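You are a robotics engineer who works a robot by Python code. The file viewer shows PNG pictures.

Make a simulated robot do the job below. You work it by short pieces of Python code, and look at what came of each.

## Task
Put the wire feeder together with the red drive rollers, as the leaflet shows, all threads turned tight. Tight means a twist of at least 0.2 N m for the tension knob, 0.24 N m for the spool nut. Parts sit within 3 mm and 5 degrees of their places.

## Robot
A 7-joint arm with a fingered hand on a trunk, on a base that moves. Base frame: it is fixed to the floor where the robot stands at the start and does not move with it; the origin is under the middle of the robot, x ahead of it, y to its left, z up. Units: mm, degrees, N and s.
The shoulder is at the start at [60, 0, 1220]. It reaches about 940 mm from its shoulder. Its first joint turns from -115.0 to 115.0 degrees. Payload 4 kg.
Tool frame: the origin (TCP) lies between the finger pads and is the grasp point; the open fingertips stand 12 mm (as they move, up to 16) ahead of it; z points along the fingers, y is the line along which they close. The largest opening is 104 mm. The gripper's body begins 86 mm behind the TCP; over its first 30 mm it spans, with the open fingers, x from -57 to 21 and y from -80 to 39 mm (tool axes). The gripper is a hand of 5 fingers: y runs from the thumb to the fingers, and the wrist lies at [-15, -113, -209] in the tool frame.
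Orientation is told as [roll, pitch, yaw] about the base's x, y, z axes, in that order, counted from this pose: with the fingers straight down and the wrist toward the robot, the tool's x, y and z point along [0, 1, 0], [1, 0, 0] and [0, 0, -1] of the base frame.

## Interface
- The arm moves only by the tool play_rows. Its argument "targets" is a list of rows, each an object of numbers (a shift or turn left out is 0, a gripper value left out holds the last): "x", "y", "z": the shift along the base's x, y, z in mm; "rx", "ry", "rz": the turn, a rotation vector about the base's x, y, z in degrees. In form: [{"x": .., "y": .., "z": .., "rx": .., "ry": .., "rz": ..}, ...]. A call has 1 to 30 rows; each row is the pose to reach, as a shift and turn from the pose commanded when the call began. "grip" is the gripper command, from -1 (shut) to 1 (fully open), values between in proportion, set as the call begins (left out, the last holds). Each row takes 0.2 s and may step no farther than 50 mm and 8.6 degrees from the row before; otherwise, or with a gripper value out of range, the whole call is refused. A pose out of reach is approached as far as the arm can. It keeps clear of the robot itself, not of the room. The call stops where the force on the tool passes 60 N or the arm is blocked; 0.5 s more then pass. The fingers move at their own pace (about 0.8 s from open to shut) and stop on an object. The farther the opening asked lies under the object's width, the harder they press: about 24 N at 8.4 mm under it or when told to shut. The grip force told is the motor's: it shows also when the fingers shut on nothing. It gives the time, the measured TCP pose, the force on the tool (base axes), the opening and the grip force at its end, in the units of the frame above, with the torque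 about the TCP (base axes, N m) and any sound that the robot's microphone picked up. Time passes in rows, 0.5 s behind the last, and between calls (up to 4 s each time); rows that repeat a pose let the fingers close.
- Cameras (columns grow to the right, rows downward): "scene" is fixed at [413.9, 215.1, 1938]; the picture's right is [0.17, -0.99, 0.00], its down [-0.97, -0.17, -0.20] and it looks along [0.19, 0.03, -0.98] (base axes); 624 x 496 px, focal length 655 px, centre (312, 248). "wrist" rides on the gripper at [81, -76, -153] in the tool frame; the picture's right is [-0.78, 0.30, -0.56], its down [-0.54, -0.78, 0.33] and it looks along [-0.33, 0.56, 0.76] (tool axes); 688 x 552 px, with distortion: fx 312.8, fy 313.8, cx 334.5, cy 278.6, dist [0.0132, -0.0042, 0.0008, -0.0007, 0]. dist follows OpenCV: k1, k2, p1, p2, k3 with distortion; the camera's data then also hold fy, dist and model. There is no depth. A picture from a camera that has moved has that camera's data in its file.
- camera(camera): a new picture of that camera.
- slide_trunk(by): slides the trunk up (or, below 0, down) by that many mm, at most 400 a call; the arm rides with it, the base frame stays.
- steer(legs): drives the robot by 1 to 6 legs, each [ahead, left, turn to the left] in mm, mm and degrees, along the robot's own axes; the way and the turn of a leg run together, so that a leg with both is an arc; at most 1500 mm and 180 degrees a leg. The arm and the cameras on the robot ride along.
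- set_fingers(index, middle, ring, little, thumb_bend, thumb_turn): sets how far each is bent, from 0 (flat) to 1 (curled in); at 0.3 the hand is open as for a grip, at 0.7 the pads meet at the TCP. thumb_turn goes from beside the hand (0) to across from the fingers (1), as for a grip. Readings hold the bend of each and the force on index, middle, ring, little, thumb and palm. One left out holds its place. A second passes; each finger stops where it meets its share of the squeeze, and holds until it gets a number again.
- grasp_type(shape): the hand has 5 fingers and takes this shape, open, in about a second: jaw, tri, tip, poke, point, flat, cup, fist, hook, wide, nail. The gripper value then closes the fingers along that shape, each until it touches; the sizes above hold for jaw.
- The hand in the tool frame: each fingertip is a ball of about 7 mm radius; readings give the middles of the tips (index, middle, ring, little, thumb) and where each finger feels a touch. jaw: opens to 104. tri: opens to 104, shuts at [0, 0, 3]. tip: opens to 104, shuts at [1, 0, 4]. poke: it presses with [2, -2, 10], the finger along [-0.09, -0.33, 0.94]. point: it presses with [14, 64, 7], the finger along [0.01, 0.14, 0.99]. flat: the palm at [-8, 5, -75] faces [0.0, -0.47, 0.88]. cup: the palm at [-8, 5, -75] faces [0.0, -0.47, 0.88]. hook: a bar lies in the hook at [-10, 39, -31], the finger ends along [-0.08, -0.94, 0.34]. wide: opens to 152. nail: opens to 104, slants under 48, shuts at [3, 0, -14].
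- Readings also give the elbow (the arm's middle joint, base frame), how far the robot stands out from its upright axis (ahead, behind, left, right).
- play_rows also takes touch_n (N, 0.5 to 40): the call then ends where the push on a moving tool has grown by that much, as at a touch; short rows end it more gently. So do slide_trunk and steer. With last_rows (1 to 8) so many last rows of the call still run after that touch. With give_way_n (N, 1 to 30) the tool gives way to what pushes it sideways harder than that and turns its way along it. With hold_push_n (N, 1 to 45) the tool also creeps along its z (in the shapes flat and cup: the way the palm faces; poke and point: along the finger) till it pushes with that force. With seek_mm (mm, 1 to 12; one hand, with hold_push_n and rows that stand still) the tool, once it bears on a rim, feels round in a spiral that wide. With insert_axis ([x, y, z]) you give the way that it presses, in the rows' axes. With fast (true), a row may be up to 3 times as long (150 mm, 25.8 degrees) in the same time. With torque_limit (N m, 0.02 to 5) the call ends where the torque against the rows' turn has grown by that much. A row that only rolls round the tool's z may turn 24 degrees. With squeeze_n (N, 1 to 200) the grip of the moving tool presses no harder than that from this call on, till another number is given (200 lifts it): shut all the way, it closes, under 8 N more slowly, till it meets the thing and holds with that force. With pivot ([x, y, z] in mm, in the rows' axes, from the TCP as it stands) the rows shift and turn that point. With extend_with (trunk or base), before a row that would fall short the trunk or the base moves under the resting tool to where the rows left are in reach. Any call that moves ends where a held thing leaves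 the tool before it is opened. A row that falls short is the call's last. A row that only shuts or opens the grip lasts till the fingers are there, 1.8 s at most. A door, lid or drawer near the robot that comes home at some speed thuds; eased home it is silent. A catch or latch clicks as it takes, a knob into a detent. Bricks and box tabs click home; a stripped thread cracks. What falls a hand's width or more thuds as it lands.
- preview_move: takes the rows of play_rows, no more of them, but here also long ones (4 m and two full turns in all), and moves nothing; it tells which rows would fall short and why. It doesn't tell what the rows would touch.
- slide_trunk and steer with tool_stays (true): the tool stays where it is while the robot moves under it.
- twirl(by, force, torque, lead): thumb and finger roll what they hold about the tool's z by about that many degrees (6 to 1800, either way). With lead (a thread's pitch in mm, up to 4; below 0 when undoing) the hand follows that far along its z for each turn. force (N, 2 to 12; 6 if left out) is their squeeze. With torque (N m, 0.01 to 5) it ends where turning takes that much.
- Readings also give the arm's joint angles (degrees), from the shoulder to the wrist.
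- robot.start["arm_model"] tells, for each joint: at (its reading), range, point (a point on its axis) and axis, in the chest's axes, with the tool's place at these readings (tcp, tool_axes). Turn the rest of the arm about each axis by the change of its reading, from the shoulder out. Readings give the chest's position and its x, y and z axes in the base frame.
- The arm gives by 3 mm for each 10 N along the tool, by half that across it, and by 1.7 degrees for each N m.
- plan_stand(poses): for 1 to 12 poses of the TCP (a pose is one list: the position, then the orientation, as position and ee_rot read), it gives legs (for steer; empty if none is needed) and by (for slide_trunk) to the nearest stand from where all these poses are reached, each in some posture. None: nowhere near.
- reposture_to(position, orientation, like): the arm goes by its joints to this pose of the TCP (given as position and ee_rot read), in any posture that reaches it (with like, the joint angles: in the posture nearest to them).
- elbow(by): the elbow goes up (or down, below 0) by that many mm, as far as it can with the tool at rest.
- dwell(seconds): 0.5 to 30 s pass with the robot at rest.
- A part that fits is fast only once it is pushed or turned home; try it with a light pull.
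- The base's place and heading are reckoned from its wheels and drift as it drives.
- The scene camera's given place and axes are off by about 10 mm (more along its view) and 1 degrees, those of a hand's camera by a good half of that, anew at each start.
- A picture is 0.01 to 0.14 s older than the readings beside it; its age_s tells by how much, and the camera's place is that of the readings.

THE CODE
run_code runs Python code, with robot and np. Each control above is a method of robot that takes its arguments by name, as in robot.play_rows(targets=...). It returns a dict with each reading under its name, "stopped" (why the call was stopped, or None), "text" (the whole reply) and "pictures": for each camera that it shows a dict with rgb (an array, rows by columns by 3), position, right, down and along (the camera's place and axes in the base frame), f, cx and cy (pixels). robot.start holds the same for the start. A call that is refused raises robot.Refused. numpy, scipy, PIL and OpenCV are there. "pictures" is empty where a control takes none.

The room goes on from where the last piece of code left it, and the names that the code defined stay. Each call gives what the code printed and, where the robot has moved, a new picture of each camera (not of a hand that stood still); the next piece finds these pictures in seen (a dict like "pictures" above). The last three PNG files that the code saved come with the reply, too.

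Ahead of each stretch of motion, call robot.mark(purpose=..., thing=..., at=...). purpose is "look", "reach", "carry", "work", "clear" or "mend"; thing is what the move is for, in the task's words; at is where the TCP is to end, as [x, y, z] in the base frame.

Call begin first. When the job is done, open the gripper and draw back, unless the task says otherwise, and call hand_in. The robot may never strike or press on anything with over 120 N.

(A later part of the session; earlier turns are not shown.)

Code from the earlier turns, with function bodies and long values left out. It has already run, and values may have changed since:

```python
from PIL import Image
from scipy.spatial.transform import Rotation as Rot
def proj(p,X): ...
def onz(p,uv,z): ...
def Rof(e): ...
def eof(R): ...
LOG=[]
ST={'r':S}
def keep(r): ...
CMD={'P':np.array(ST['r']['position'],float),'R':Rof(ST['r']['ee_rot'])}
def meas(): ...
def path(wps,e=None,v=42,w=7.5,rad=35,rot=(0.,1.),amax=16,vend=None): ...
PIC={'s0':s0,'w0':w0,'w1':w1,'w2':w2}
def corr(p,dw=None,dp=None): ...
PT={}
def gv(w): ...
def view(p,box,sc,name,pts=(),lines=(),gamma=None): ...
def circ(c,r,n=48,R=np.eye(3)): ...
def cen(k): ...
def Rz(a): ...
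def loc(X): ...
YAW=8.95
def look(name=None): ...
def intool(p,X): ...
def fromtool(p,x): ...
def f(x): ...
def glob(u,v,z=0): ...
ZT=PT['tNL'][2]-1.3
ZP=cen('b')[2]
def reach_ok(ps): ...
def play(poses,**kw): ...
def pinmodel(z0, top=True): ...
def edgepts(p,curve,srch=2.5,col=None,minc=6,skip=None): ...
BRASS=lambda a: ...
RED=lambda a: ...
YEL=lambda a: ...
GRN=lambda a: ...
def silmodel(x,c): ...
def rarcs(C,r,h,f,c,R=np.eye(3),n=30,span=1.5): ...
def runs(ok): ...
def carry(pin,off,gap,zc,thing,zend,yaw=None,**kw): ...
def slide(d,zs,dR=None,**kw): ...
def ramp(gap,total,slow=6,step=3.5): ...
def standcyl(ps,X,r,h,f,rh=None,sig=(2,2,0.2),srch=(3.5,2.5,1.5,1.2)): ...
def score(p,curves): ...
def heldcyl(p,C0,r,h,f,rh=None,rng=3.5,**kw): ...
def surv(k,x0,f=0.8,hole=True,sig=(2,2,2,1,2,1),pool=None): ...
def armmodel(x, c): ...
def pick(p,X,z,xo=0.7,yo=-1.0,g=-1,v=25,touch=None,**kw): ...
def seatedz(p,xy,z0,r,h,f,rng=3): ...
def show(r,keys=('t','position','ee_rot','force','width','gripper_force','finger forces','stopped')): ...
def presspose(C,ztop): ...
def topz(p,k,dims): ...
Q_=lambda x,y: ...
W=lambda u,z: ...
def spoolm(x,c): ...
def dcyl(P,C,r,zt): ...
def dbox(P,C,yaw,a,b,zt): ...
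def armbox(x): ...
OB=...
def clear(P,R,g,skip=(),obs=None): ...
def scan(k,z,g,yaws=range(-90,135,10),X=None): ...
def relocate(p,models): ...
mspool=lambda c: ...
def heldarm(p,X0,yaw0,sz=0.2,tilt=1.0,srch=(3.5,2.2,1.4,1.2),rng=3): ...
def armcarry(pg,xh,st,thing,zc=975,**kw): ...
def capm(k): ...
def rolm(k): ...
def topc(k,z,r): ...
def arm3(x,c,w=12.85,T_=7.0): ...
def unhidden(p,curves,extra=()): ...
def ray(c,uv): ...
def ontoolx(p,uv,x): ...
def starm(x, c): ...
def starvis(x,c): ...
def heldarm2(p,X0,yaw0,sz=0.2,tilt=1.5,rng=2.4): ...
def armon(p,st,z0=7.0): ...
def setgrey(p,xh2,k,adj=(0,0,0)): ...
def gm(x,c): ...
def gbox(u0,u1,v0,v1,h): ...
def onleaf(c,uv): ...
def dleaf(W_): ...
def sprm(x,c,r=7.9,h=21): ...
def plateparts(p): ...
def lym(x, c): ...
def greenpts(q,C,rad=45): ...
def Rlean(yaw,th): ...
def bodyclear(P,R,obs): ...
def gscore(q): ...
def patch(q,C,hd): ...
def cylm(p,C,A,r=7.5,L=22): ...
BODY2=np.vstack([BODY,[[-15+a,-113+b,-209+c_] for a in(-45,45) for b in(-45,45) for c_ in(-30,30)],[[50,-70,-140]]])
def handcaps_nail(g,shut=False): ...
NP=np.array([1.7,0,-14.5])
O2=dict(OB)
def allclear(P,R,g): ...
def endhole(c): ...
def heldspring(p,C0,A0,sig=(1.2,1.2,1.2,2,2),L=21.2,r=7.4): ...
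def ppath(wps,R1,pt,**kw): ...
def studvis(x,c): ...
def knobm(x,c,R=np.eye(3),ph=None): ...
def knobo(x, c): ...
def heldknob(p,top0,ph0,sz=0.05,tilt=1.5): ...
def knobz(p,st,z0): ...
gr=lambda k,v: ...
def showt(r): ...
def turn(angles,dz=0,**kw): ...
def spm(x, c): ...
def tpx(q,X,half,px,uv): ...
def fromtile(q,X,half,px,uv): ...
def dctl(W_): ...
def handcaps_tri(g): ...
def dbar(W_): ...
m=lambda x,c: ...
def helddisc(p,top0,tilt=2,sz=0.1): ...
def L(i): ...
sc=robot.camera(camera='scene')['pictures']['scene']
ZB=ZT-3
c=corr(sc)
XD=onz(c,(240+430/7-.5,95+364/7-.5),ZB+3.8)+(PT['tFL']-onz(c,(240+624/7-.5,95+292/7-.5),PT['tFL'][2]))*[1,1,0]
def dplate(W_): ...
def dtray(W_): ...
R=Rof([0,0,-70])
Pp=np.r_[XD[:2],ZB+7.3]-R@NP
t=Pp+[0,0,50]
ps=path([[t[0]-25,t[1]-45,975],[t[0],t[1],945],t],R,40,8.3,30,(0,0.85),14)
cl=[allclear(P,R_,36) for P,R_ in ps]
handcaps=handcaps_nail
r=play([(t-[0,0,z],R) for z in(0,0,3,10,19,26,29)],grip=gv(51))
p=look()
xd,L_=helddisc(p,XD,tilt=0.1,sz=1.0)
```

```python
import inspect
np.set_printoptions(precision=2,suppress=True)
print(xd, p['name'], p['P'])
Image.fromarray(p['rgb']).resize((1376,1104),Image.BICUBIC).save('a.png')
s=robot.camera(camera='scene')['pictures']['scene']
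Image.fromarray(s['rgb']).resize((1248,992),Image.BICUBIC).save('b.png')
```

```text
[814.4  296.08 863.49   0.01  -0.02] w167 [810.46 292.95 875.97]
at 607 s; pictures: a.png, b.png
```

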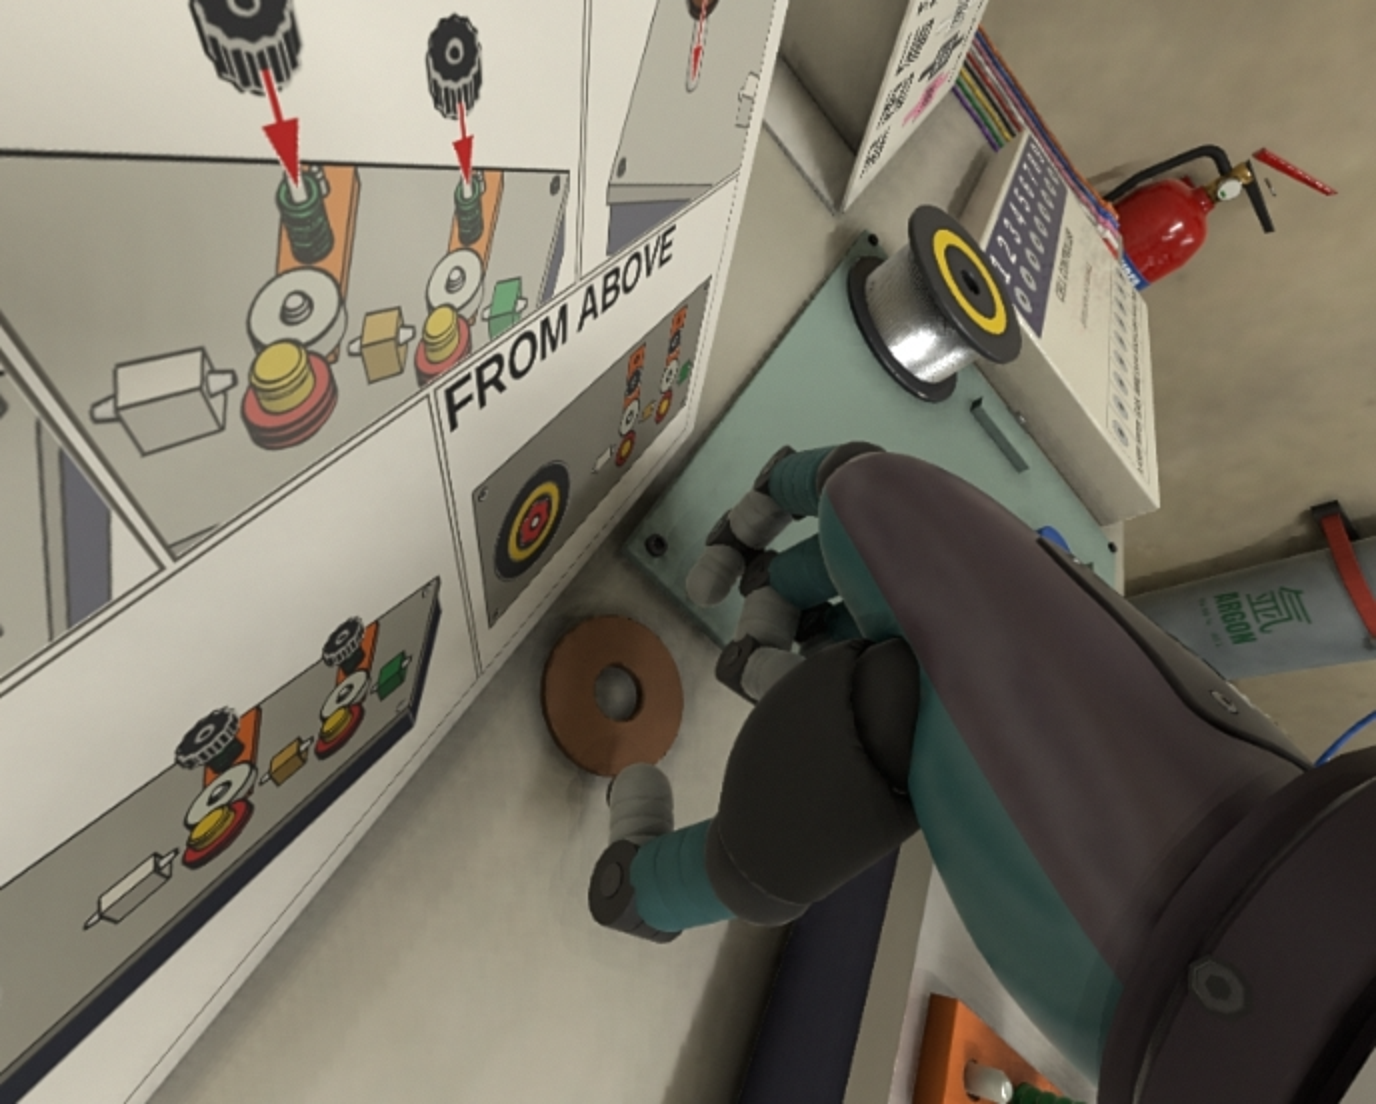

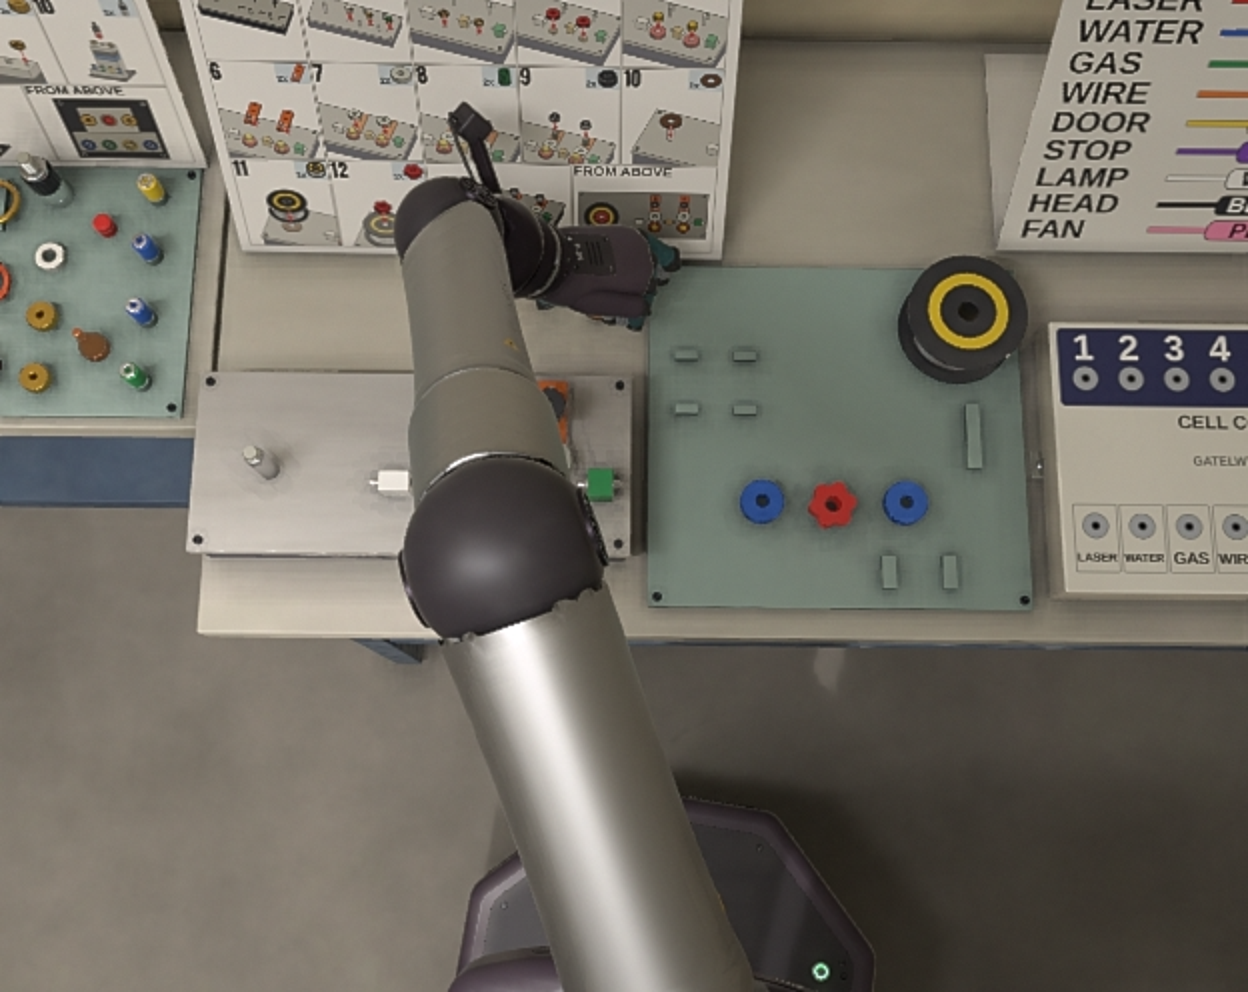

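```python
names=list(PIC.keys())[-6:]
for n in names:
    q=PIC[n]; print(n,q.get('P'),eof(q['R']) if 'R' in q else None, proj(corr(q),xd[:3]))
print(ZB,ZT)
def dm(x,c): return [circ(x[:3],24.0,64),circ(x[:3],8.4,28)]
c=corr(p)
view(p,(240,230,400,410),6,'a.png',lines=dm(xd,c),gamma=0.8)
view(p,(240,230,400,410),6,'b.png',gamma=0.7);
```

```text
w162 [682.36 315.71 955.7 ] [-0.   -0.09 30.08] [[370.01 307.85]]
w163 [736.34 -32.99 909.4 ] [  0.17   0.05 109.77] [[474.79 229.11]]
w164 [736.61 -31.32 880.25] [  0.1    0.06 109.73] [[494.04 219.41]]
w165 [736.94 -31.64 890.31] [  0.08   0.11 109.73] [[487.01 222.61]]
w166 [721.2   47.64 991.13] [  0.25  -0.09 103.25] [[405.64 270.09]]
w167 [810.46 292.95 875.97] [ -0.46  -0.03 -69.44] [[309.04 345.55]]
863.3643120657653 866.3643120657653
at 607 s; pictures: a.png, b.png
```

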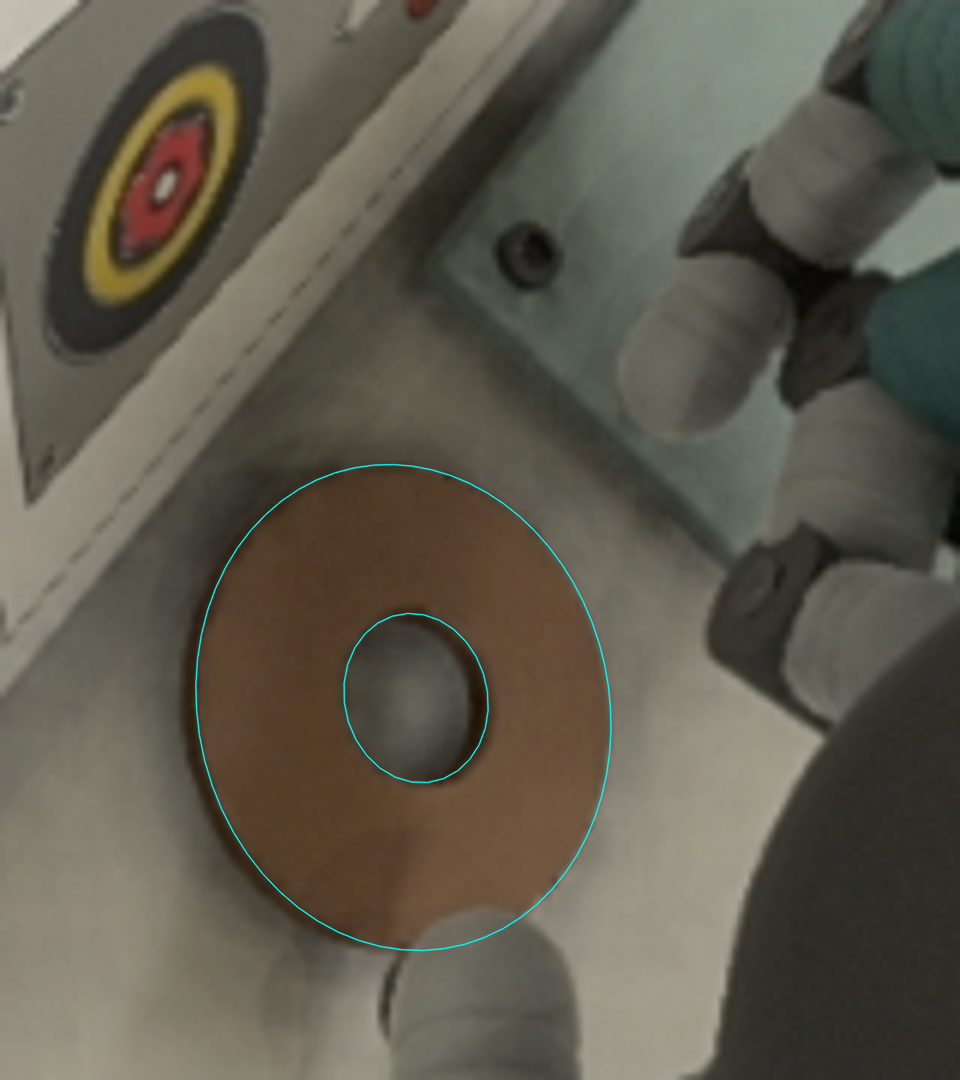

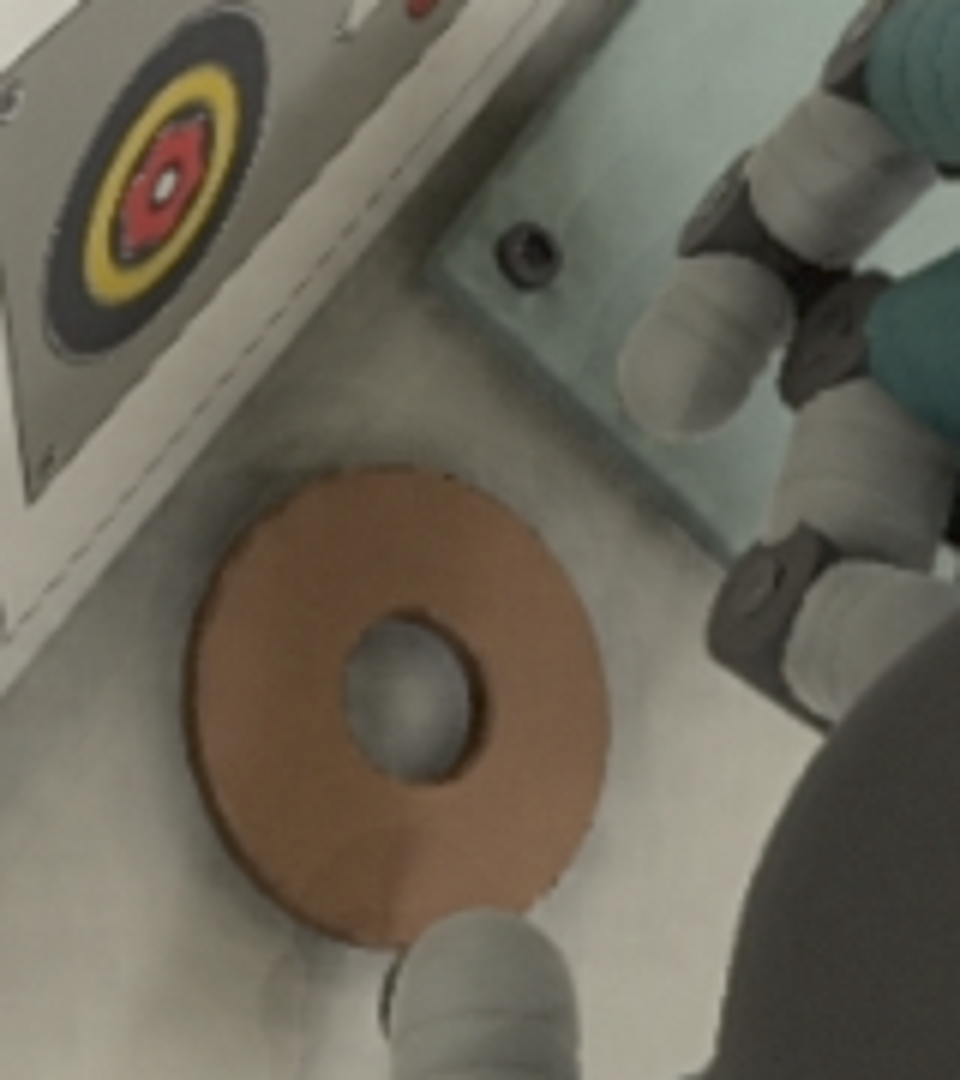

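```python
print(list(OB.keys()),list(O2.keys()))
cam=corr(p)['position']
for zt in (863.5,865,866.5):
    X=cam+(xd[:3]-cam)*(zt-cam[2])/(xd[2]-cam[2]); print(zt,X,intool(p,X),loc(X))
X=cam+(xd[:3]-cam)*(865-cam[2])/(xd[2]-cam[2])
Pf=np.r_[X[:2],858.]-p['R']@[0.6,0,0]
print(Pf,allclear(Pf,p['R'],50.7))
W_=BODY2@p['R'].T+Pf
print({k:round(float(f(W_).min()),1) for k,f in O2.items()})
hc=handcaps(50.7); Wh=np.array([h[1] for h in hc])@p['R'].T+Pf
for h,w in zip(hc,Wh):
    if w[2]-h[2]<880: print(h[0],h[2],loc(w),round(w[2]-h[2],1))
```

```text
['star', 'blue1', 'blue2', 'spool', 'plate', 'rail1', 'rail2', 'leaflet', 'tray', 'ctl', 'bar', 'screw'] ['star', 'blue1', 'blue2', 'spool', 'plate', 'rail1', 'rail2', 'leaflet', 'table', 'ctl']
863.5 [814.41 296.08 863.5 ] [ 4.89 -1.55 12.43] [182.87 -80.07 -45.88]
865 [814.83 296.92 865.  ] [ 5.57 -2.19 10.93] [183.42 -79.31 -44.38]
866.5 [815.25 297.76 866.5 ] [ 6.25 -2.82  9.42] [183.97 -78.54 -42.88]
[814.27 296.71 858.  ] ((-4.1, 'screw', 'index'), (12.7, 'leaflet'))
{'star': 188.8, 'blue1': 158.0, 'blue2': 237.8, 'spool': 207.6, 'plate': 35.2, 'rail1': 93.6, 'rail2': 108.0, 'leaflet': 12.7, 'table': 80.4, 'ctl': 325.3}
middle 9.5 [ 180.3  -115.66  -23.77] 876.1
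middle 9.5 [ 180.3  -115.66  -23.77] 876.1
middle 9.3 [ 179.36 -110.14  -23.68] 876.4
middle 9.1 [ 178.43 -104.61  -23.58] 876.7
middle 8.9 [177.5  -99.09 -23.49] 877.0
middle 8.7 [176.57 -93.56 -23.39] 877.3
middle 8.5 [175.64 -88.04 -23.3 ] 877.6
middle 8.5 [175.64 -88.04 -23.3 ] 877.6
index 7.0 [ 195.11 -128.66  -37.36] 865.0
index 7.3 [ 195.88 -131.35  -35.36] 866.7
index 7.6 [ 196.66 -134.05  -33.36] 868.4
index 7.9 [ 197.43 -136.75  -31.36] 870.1
index 8.2 [ 198.2  -139.45  -29.36] 871.8
index 8.5 [ 198.98 -142.15  -27.36] 873.5
index 8.5 [ 198.98 -142.15  -27.36] 873.5
index 8.7 [ 199.39 -140.97  -22.57] 878.1
thumb 7.5 [173.72 -29.53 -36.41] 865.5
thumb 8.0 [172.62 -25.06 -34.41] 867.0
thumb 8.5 [171.51 -20.59 -32.41] 868.5
thumb 9.0 [170.4  -16.12 -30.41] 870.0
thumb 9.5 [169.3  -11.65 -28.41] 871.5
thumb 10.0 [168.19  -7.18 -26.42] 873.0
thumb 10.0 [168.19  -7.18 -26.42] 873.0
thumb 10.8 [168.78  -9.77 -19.81] 878.8
at 607 s; pictures: none, as the robot has not moved
```

```python
print(Pf,allclear(Pf,p['R'],32.9))
hc=handcaps(32.9); Wh=np.array([h[1] for h in hc])@p['R'].T+Pf
for h,w in zip(hc,Wh):
    if w[2]-h[2]<874: print(h[0],h[2],loc(w),round(w[2]-h[2],1))
tips=np.array(ST['r']['fingertips'])
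print([ (loc(Pf+p['R']@t), (Pf+p['R']@t)[2]) for t in tips[[0,4]]])
# tray edge, top and foot
ls=[np.array([glob(u,v,z) for u in np.linspace(160,215,12)]) for v,z in((-122,ZT),(-122,ZT-3),(-122,ZT-6))]
print(ls[0][0]); view(p,(290,245,380,335),10,'a.png',lines=ls,gamma=0.7);
```

```text
[814.27 296.71 858.  ] ((3.0, 'screw', 'index'), (12.7, 'leaflet'))
index 7.0 [ 191.52 -111.22  -37.37] 865.0
index 7.3 [ 192.3  -113.92  -35.37] 866.7
index 7.6 [ 193.07 -116.62  -33.37] 868.4
index 7.9 [ 193.85 -119.32  -31.37] 870.1
index 8.2 [ 194.62 -122.01  -29.37] 871.8
index 8.5 [ 195.4  -124.71  -27.37] 873.5
index 8.5 [ 195.4  -124.71  -27.37] 873.5
thumb 7.5 [177.31 -46.97 -36.4 ] 865.5
thumb 8.0 [176.2 -42.5 -34.4] 867.0
thumb 8.5 [175.09 -38.03 -32.4 ] 868.5
thumb 9.0 [173.99 -33.56 -30.4 ] 870.0
thumb 9.5 [172.88 -29.09 -28.4 ] 871.5
thumb 10.0 [171.77 -24.62 -26.41] 873.0
thumb 10.0 [171.77 -24.62 -26.41] 873.0
[(array([ 188.66, -111.81,  -39.55]), np.float64(869.8302715980058)), (array([177.11, -47.11, -38.7 ]), np.float64(870.6793713829426))]
[ 798.34  251.1  1775.74]
at 607 s; pictures: a.png
```

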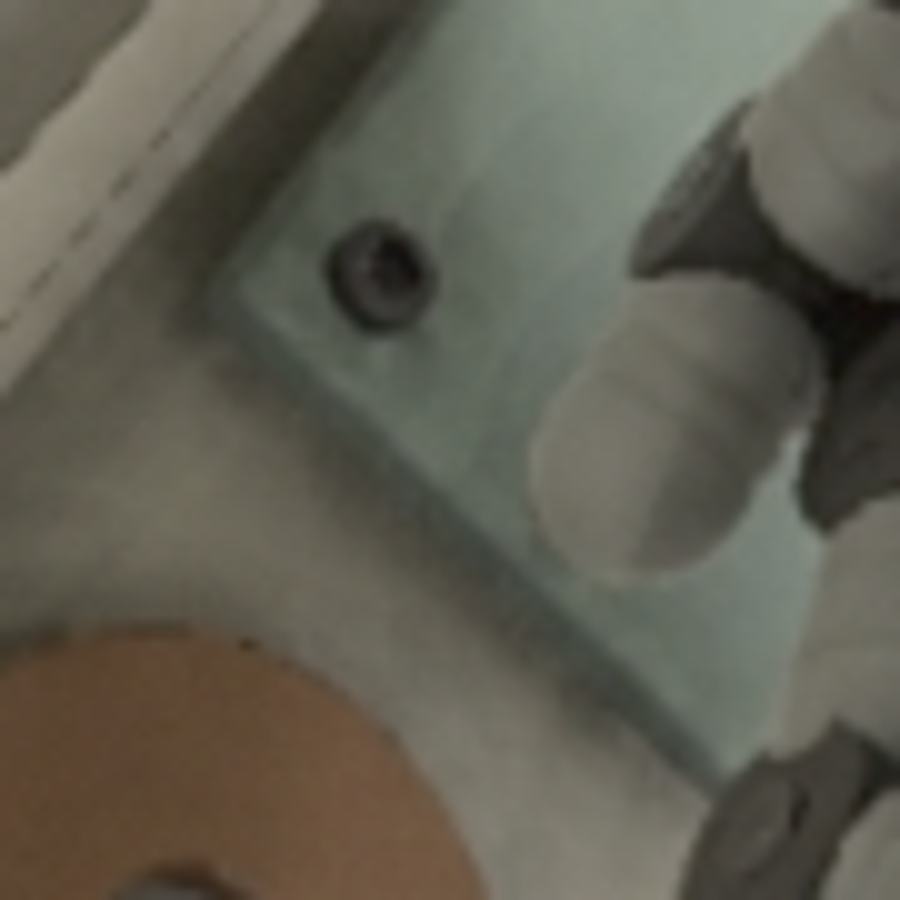

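```python
Xd=cam+(xd[:3]-cam)*(863.7-cam[2])/(xd[2]-cam[2])
d=(Xd-p['R']@[0.0,0,0]-p['P'])[:2]; print(d)
robot.mark(purpose='mend',thing='brake disc',at=[float(Xd[0]),float(Xd[1]),856.0])
r=slide(d,[4,9,13,15.5,17,18.3,19.6,20.9,22.2,23.5],touch_n=2.5); show(r); print(r['stopped']); print(r.get('touch'),r['fingertips'][0],r['fingertips'][4]); print(r['text'])
p=look(); xd2,md=helddisc(p,xd[:3],tilt=0.2,sz=1.0)
view(p,(230,240,390,420),6,'a.png',lines=md(corr(p)),gamma=0.8);
```

```text
[4.   3.24]
{'t': 609.7, 'position': [815.5, 295.8, 856.4], 'ee_rot': [-0.3, -0.1, -69.4], 'force': [0.9, 0.4, 1.7], 'width': 50.7, 'gripper_force': 0.1, 'finger forces': [1.1, 0.0, 0.0, 0.0, 0.0, 0.0], 'stopped': "stopped in row 10: the force on the tool changed by as much as was asked; the commanded pose now lies on the row's line, as far along as the tool got"}
stopped in row 10: the force on the tool changed by as much as was asked; the commanded pose now lies on the row's line, as far along as the tool got
[[-0.9, 40.4, -8.9], None, None, None, None] [1.6, 31.4, -12.5] [0.8, -32.8, -12.7]
t: 609.7
position: [815.5, 295.8, 856.4]
ee_rot: [-0.3, -0.1, -69.4]
force: [0.9, 0.4, 1.7]
ft_torque: [-0.08, -0.02, -0.02]
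width: 50.7
gripper_force: 0.1
shape: nail
bend: [0.58, 0.93, 0.95, 0.96, 0.38, 1.0]
finger forces: [1.1, 0.0, 0.0, 0.0, 0.0, 0.0]
fingertips: [[1.6, 31.4, -12.5], [-8.9, -4.9, -46.2], [-25.0, -6.4, -55.0], [-36.8, -9.3, -61.6], [0.8, -32.8, -12.7]]
touch: [[-0.9, 40.4, -8.9], -, -, -, -]
joint angles: [-29.3, 80.3, -7.0, 47.9, -34.3, 62.1, 116.3]
elbow: [505.6, 289.9, 1282.0]
joints allow a turn about the tool's z of: [30.0, -180.0]
trunk travel left (down, up): [-803.0, 187.0]
robot x, y, heading: [146.4, 120.0, 0.2]
stands out: [707.0, 276.0, 344.0, 276.0]
chest position: [146.9, 121.7, 1223.1]
chest axes: [[1.0, 0.0007, -0.002], [-0.0007, 1.0, -0.0017], [0.002, 0.0017, 1.0]]
stopped in row 10: the force on the tool changed by as much as was asked; the commanded pose now lies on the row's line, as far along as the tool got
w168 leaf 7 ['tNR'] rms 0.89 TCP [815.12 296.7  856.77] -cmd [-0.48 -1.76  0.37] ee [ -0.47  -0.17 -69.42]
disc top [814.11 296.12 863.45   0.02   0.02] (65, 0.12) in tool [-1.21  0.2  -6.67]
at 610 s; pictures: scene, wrist, a.png
```

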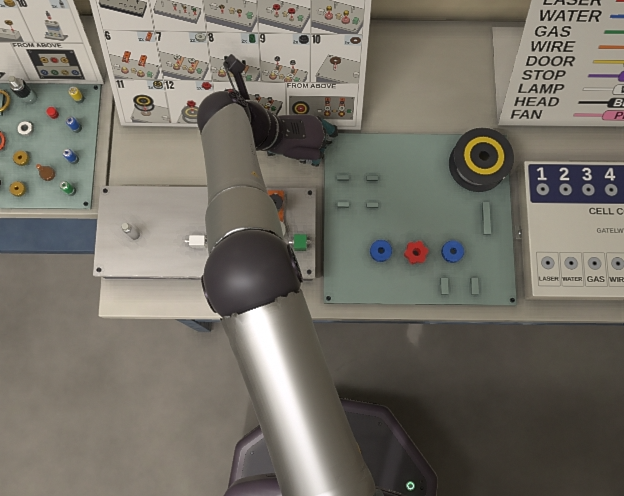

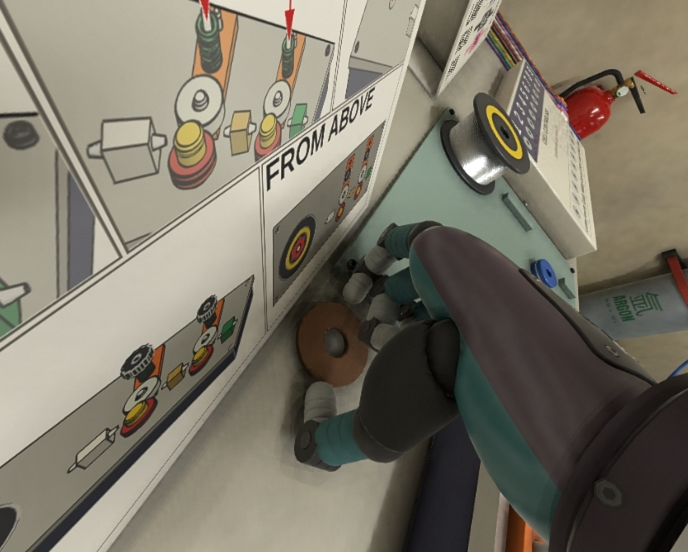

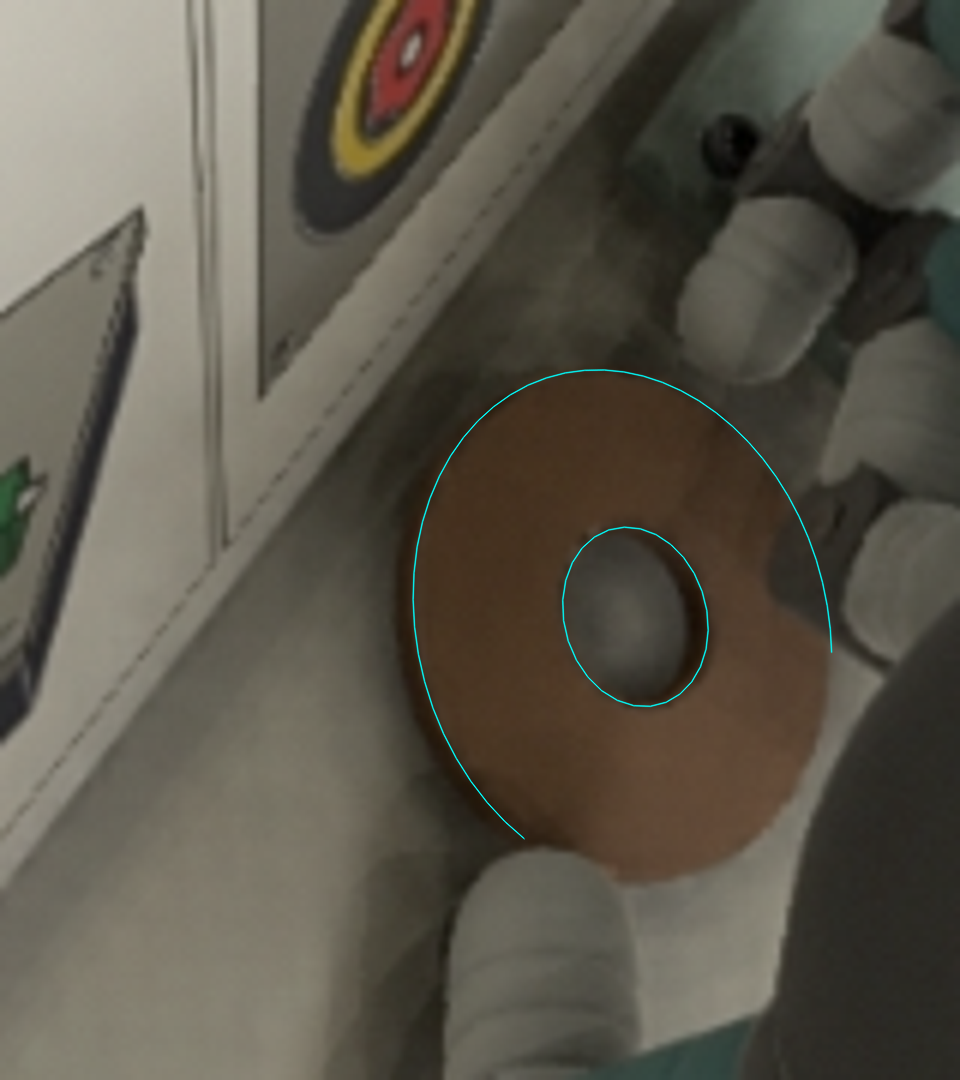

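```python
P0=CMD['P'].copy(); R_=CMD['R']
tl=[(-0.5,-1.6,0.8),(-1.0,-3.0,1.6),(-1.1,-4.6,2.1),(-1.1,-6.0,2.4),(-1.1,-6.3,3.2),(-1.1,-6.3,4.0)]
r=play([(P0+R_@np.array(t),R_) for t in tl],touch_n=2.5); show(r); print(r.get('touch'),r['fingertips'][0],r['fingertips'][4])
p=look(); xd3,md=helddisc(p,xd2[:3]+R_@[0,-2,0],tilt=0.2,sz=0.3)
view(p,(230,240,390,420),6,'a.png',lines=md(corr(p)),gamma=0.8);
```

```text
{'t': 611.1, 'position': [812.8, 298.2, 857.2], 'ee_rot': [-0.3, -0.1, -69.4], 'force': [-0.3, -0.3, 1.0], 'width': 50.6, 'gripper_force': 0.1, 'finger forces': [0.9, 0.0, 0.0, 0.0, 0.0, 0.0], 'stopped': "stopped in row 5: the force on the tool changed by as much as was asked; the commanded pose now lies on the row's line, as far along as the tool got"}
[[4.4, 31.2, -3.3], None, None, None, None] [-0.1, 32.5, -11.1] [0.8, -32.8, -12.7]
w169 leaf 7 ['tNR'] rms 0.84 TCP [812.64 299.77 856.64] -cmd [-2.42  0.59  0.68] ee [ -0.49  -0.12 -69.45]
disc top [814.05 296.19 863.4    0.03   0.02] (63, 0.13) in tool [ 0.    3.87 -6.75]
at 611 s; pictures: scene, wrist, a.png
```

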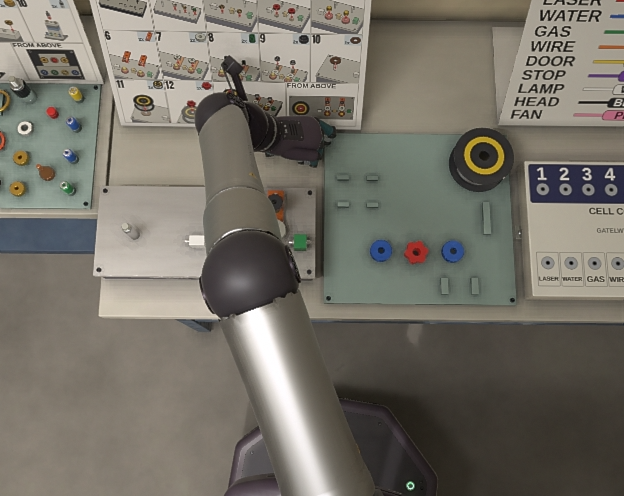

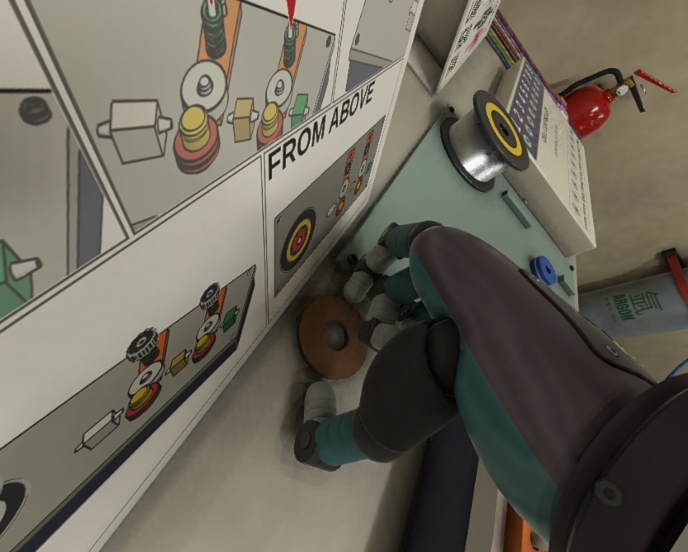

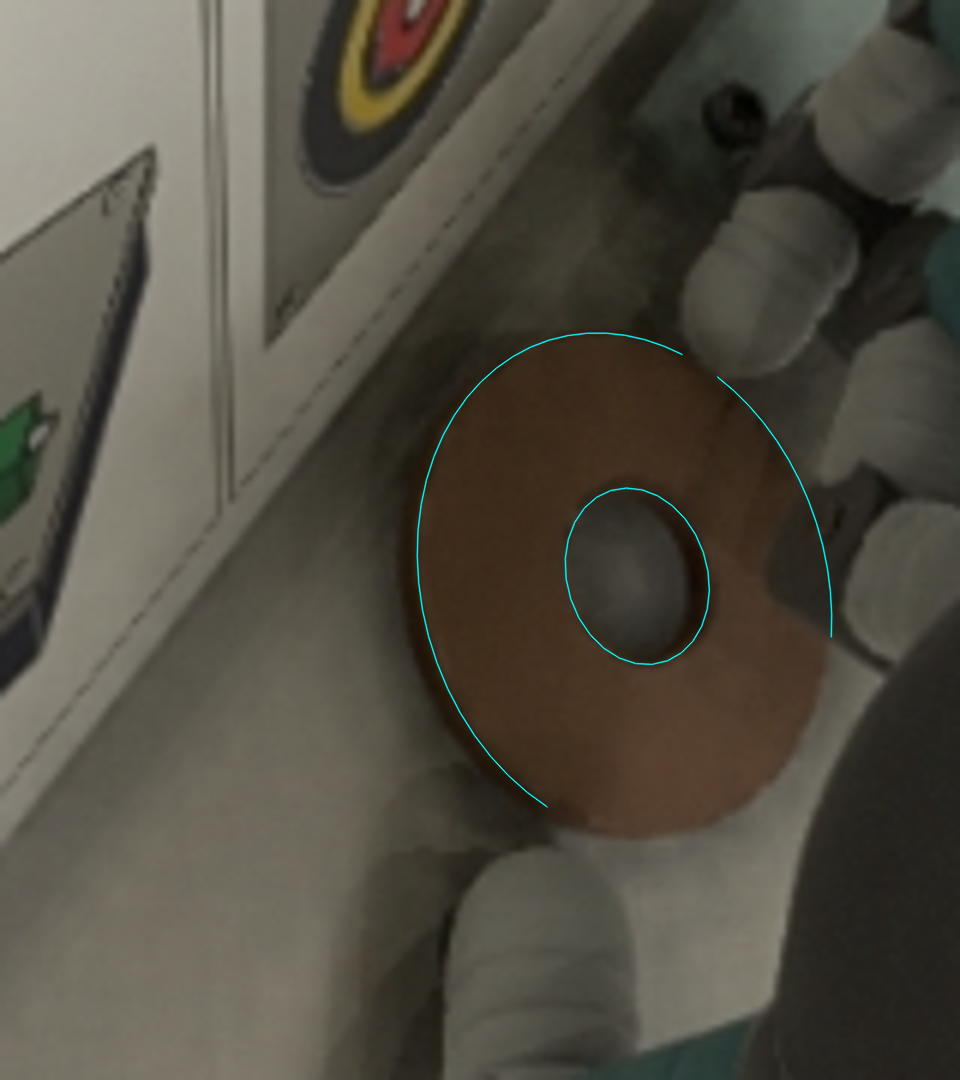

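```python
P0,R_=meas(); CMD['P'],CMD['R']=CMD['P'].copy(),CMD['R']
P0=CMD['P'].copy(); R_=CMD['R']; pv=np.array([0,31.,-3.3]); R1=R_@Rot.from_euler('x',-1.2,degrees=True).as_matrix()
P1=P0+R_@pv-R1@pv
print(P0,P1)
r=play([(P1,R1)]*3,hold_push_n=3); show(r); print(r.get('touch'),r['fingertips'][0],r['fingertips'][4],r['ft_torque'])
p=look(); xd3,md=helddisc(p,xd3[:3],tilt=0.2,sz=0.3)
view(p,(230,240,390,420),6,'a.png',lines=md(corr(p)),gamma=0.8);
```

```text
[815.06 299.18 855.97] [815.08 299.11 855.32]
{'t': 612.2, 'position': [813.3, 301.1, 855.8], 'ee_rot': [-0.1, -0.9, -69.4], 'force': [0.1, 1.1, 4.3], 'width': 50.5, 'gripper_force': 0.1, 'finger forces': [0.0, 0.1, 0.0, 0.1, 4.5, 0.0], 'stopped': None} mean force: [0.38, -0.03, 3.0]
[None, None, None, None, [-3.3, -27.9, -4.7]] [-0.2, 32.3, -12.2] [-0.5, -32.4, -13.6] [0.08, 0.03, -0.02]
w170 leaf 6 ['tNR'] rms 0.41 TCP [812.44 301.72 856.3 ] -cmd [-0.86  0.62  0.5 ] ee [ -0.15  -1.01 -69.44]
disc top [813.11 298.39 863.83  -0.     0.04] (67, 0.14) in tool [-0.56  3.48 -7.46]
at 612 s; pictures: scene, wrist, a.png
```

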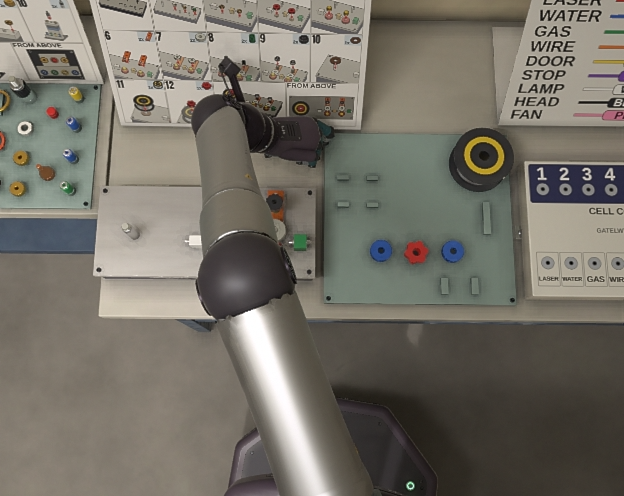

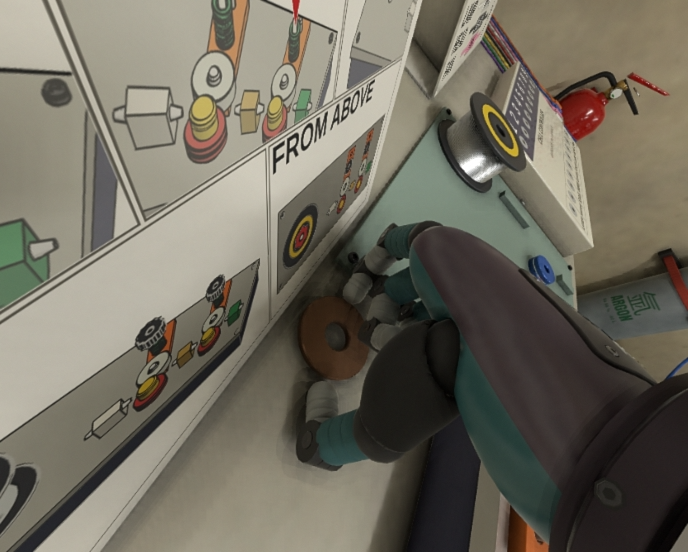

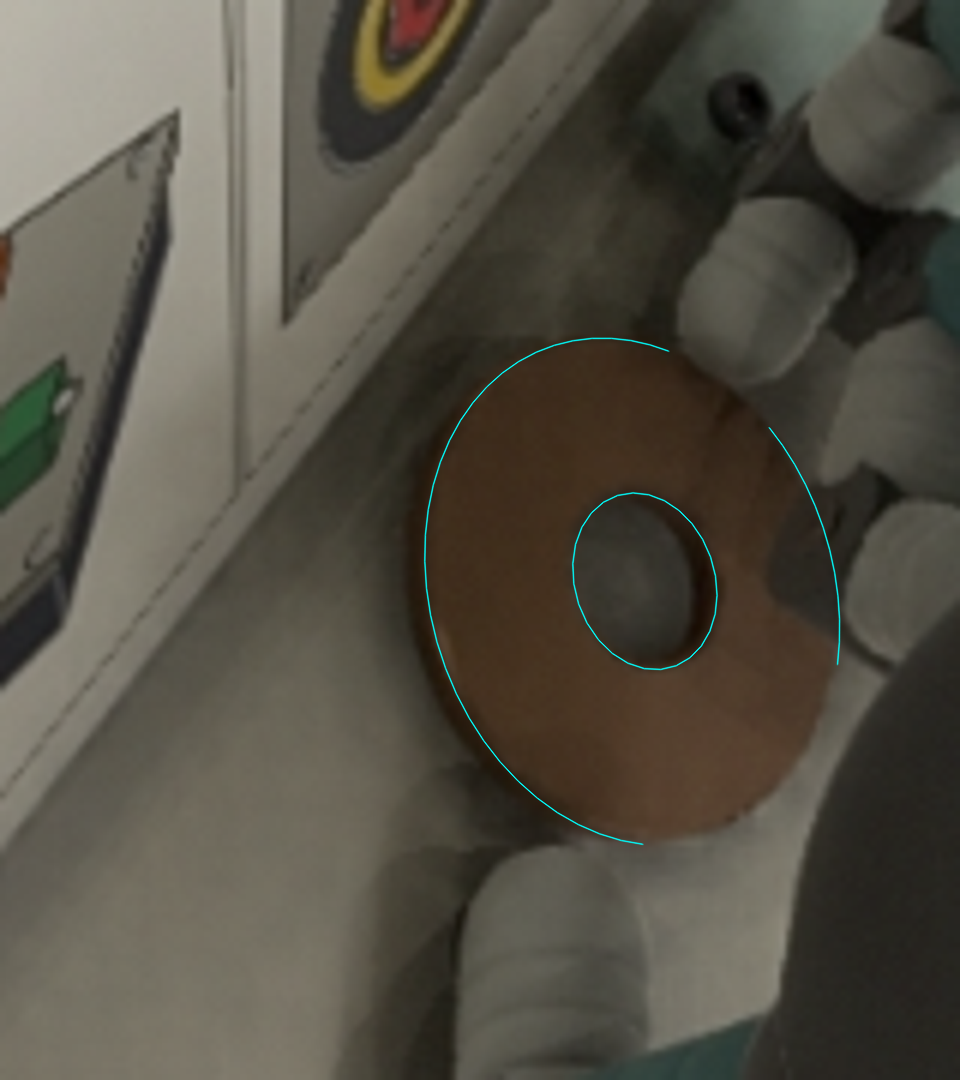

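```python
r=play([(CMD['P'],CMD['R'])]*4,grip=-1,squeeze_n=5,hold_push_n=3); show(r); print(r.get('touch'),r['fingertips'][0],r['fingertips'][4])
p=look(); xd4,md=helddisc(p,xd3[:3],tilt=1.5,sz=0.5)
view(p,(230,240,390,420),6,'a.png',lines=md(corr(p)),gamma=0.8);
```

```text
{'t': 614.0, 'position': [812.6, 300.8, 854.8], 'ee_rot': [-0.1, -1.2, -69.4], 'force': [-0.3, -0.4, 4.7], 'width': 41.6, 'gripper_force': 5.0, 'finger forces': [5.0, 0.1, 0.0, 0.0, 6.0, 0.0], 'stopped': None} mean force: [-0.88, 0.24, 3.53]
[[-0.8, 24.9, -7.2], None, None, None, [2.0, -22.9, -9.1]] [1.7, 28.3, -13.6] [2.0, -28.3, -14.7]
w171 leaf 7 ['tNR'] rms 0.74 TCP [812.26 300.98 855.  ] -cmd [-0.34  0.18  0.2 ] ee [ -0.2   -1.18 -69.39]
disc top [813.14 300.71 863.86   0.01  -0.26] (61, 0.12) in tool [ 0.69  0.74 -8.85]
at 614 s; pictures: scene, wrist, a.png
```

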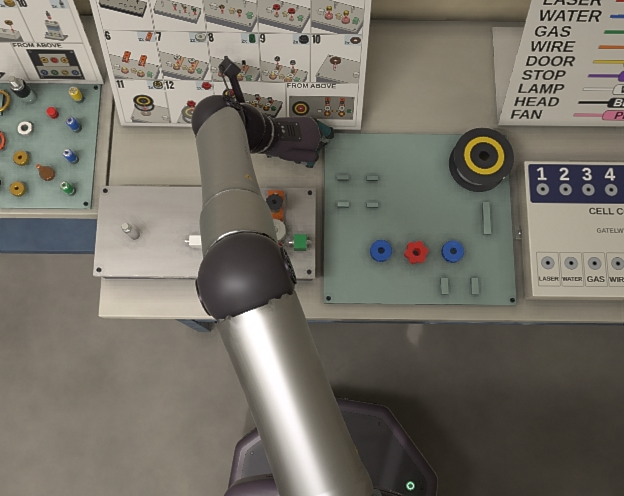

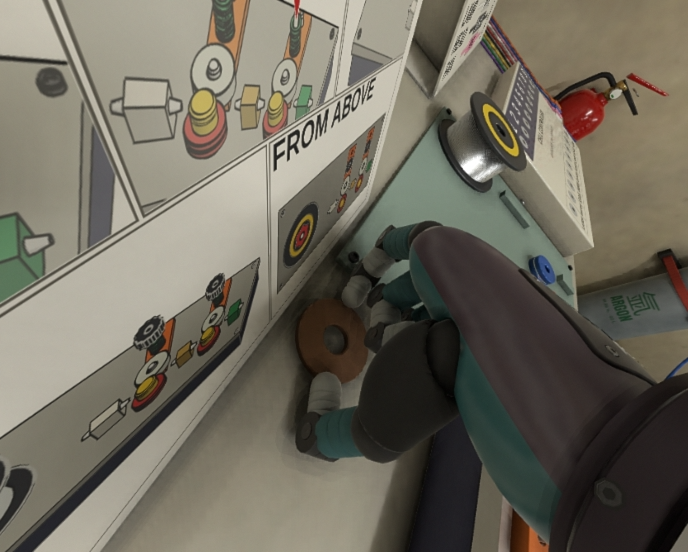

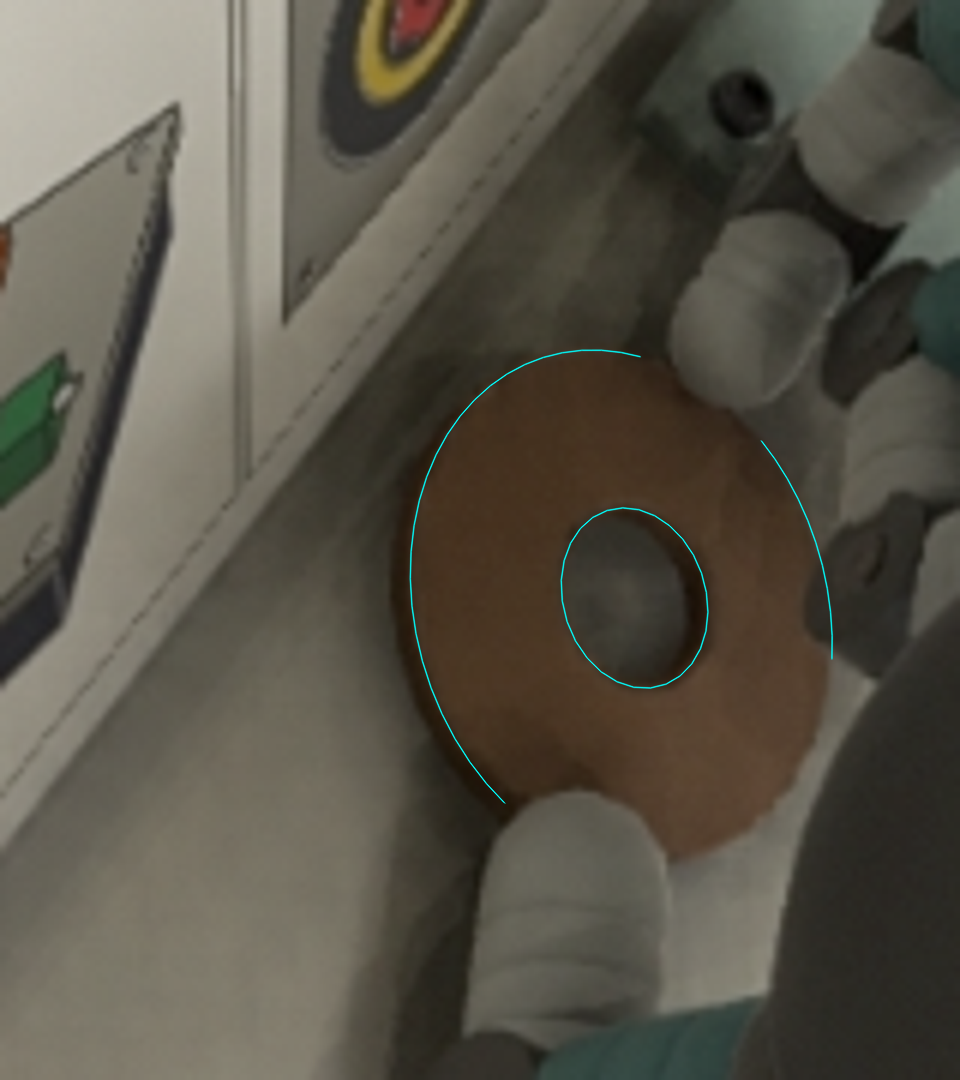

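```python
P0=CMD['P'].copy()
r=play([(P0+[0,0,z],CMD['R']) for z in (2.5,7,12)]); show(r); print(r.get('touch'),r['fingertips'][0],r['fingertips'][4])
p=look(); xd5,md=helddisc(p,xd4[:3]+p['P']-PIC['w171']['P'],tilt=4,sz=1.0)
view(p,(230,240,390,420),6,'a.png',lines=md(corr(p)),gamma=0.8);
```

```text
{'t': 615.0, 'position': [812.6, 301.0, 865.9], 'ee_rot': [-0.1, -1.2, -69.4], 'force': [0.0, -0.7, 0.0], 'width': 41.1, 'gripper_force': 5.4, 'finger forces': [4.4, 0.1, 0.0, 0.0, 4.4, 0.1], 'stopped': None}
[[-1.4, 24.0, -7.6], None, None, None, [3.8, -24.0, -8.5]] [1.8, 27.4, -12.4] [2.0, -28.3, -14.7]
w172 leaf 8 ['tFL', 'tNR'] rms 0.54 TCP [812.63 300.48 865.17] -cmd [ 0.03 -0.32 -1.63] ee [ -0.18  -1.26 -69.4 ]
disc top [813.86 301.21 874.54   0.12  -1.2 ] (55, 0.12) in tool [ 1.38 -0.05 -9.38]
at 615 s; pictures: scene, wrist, a.png
```

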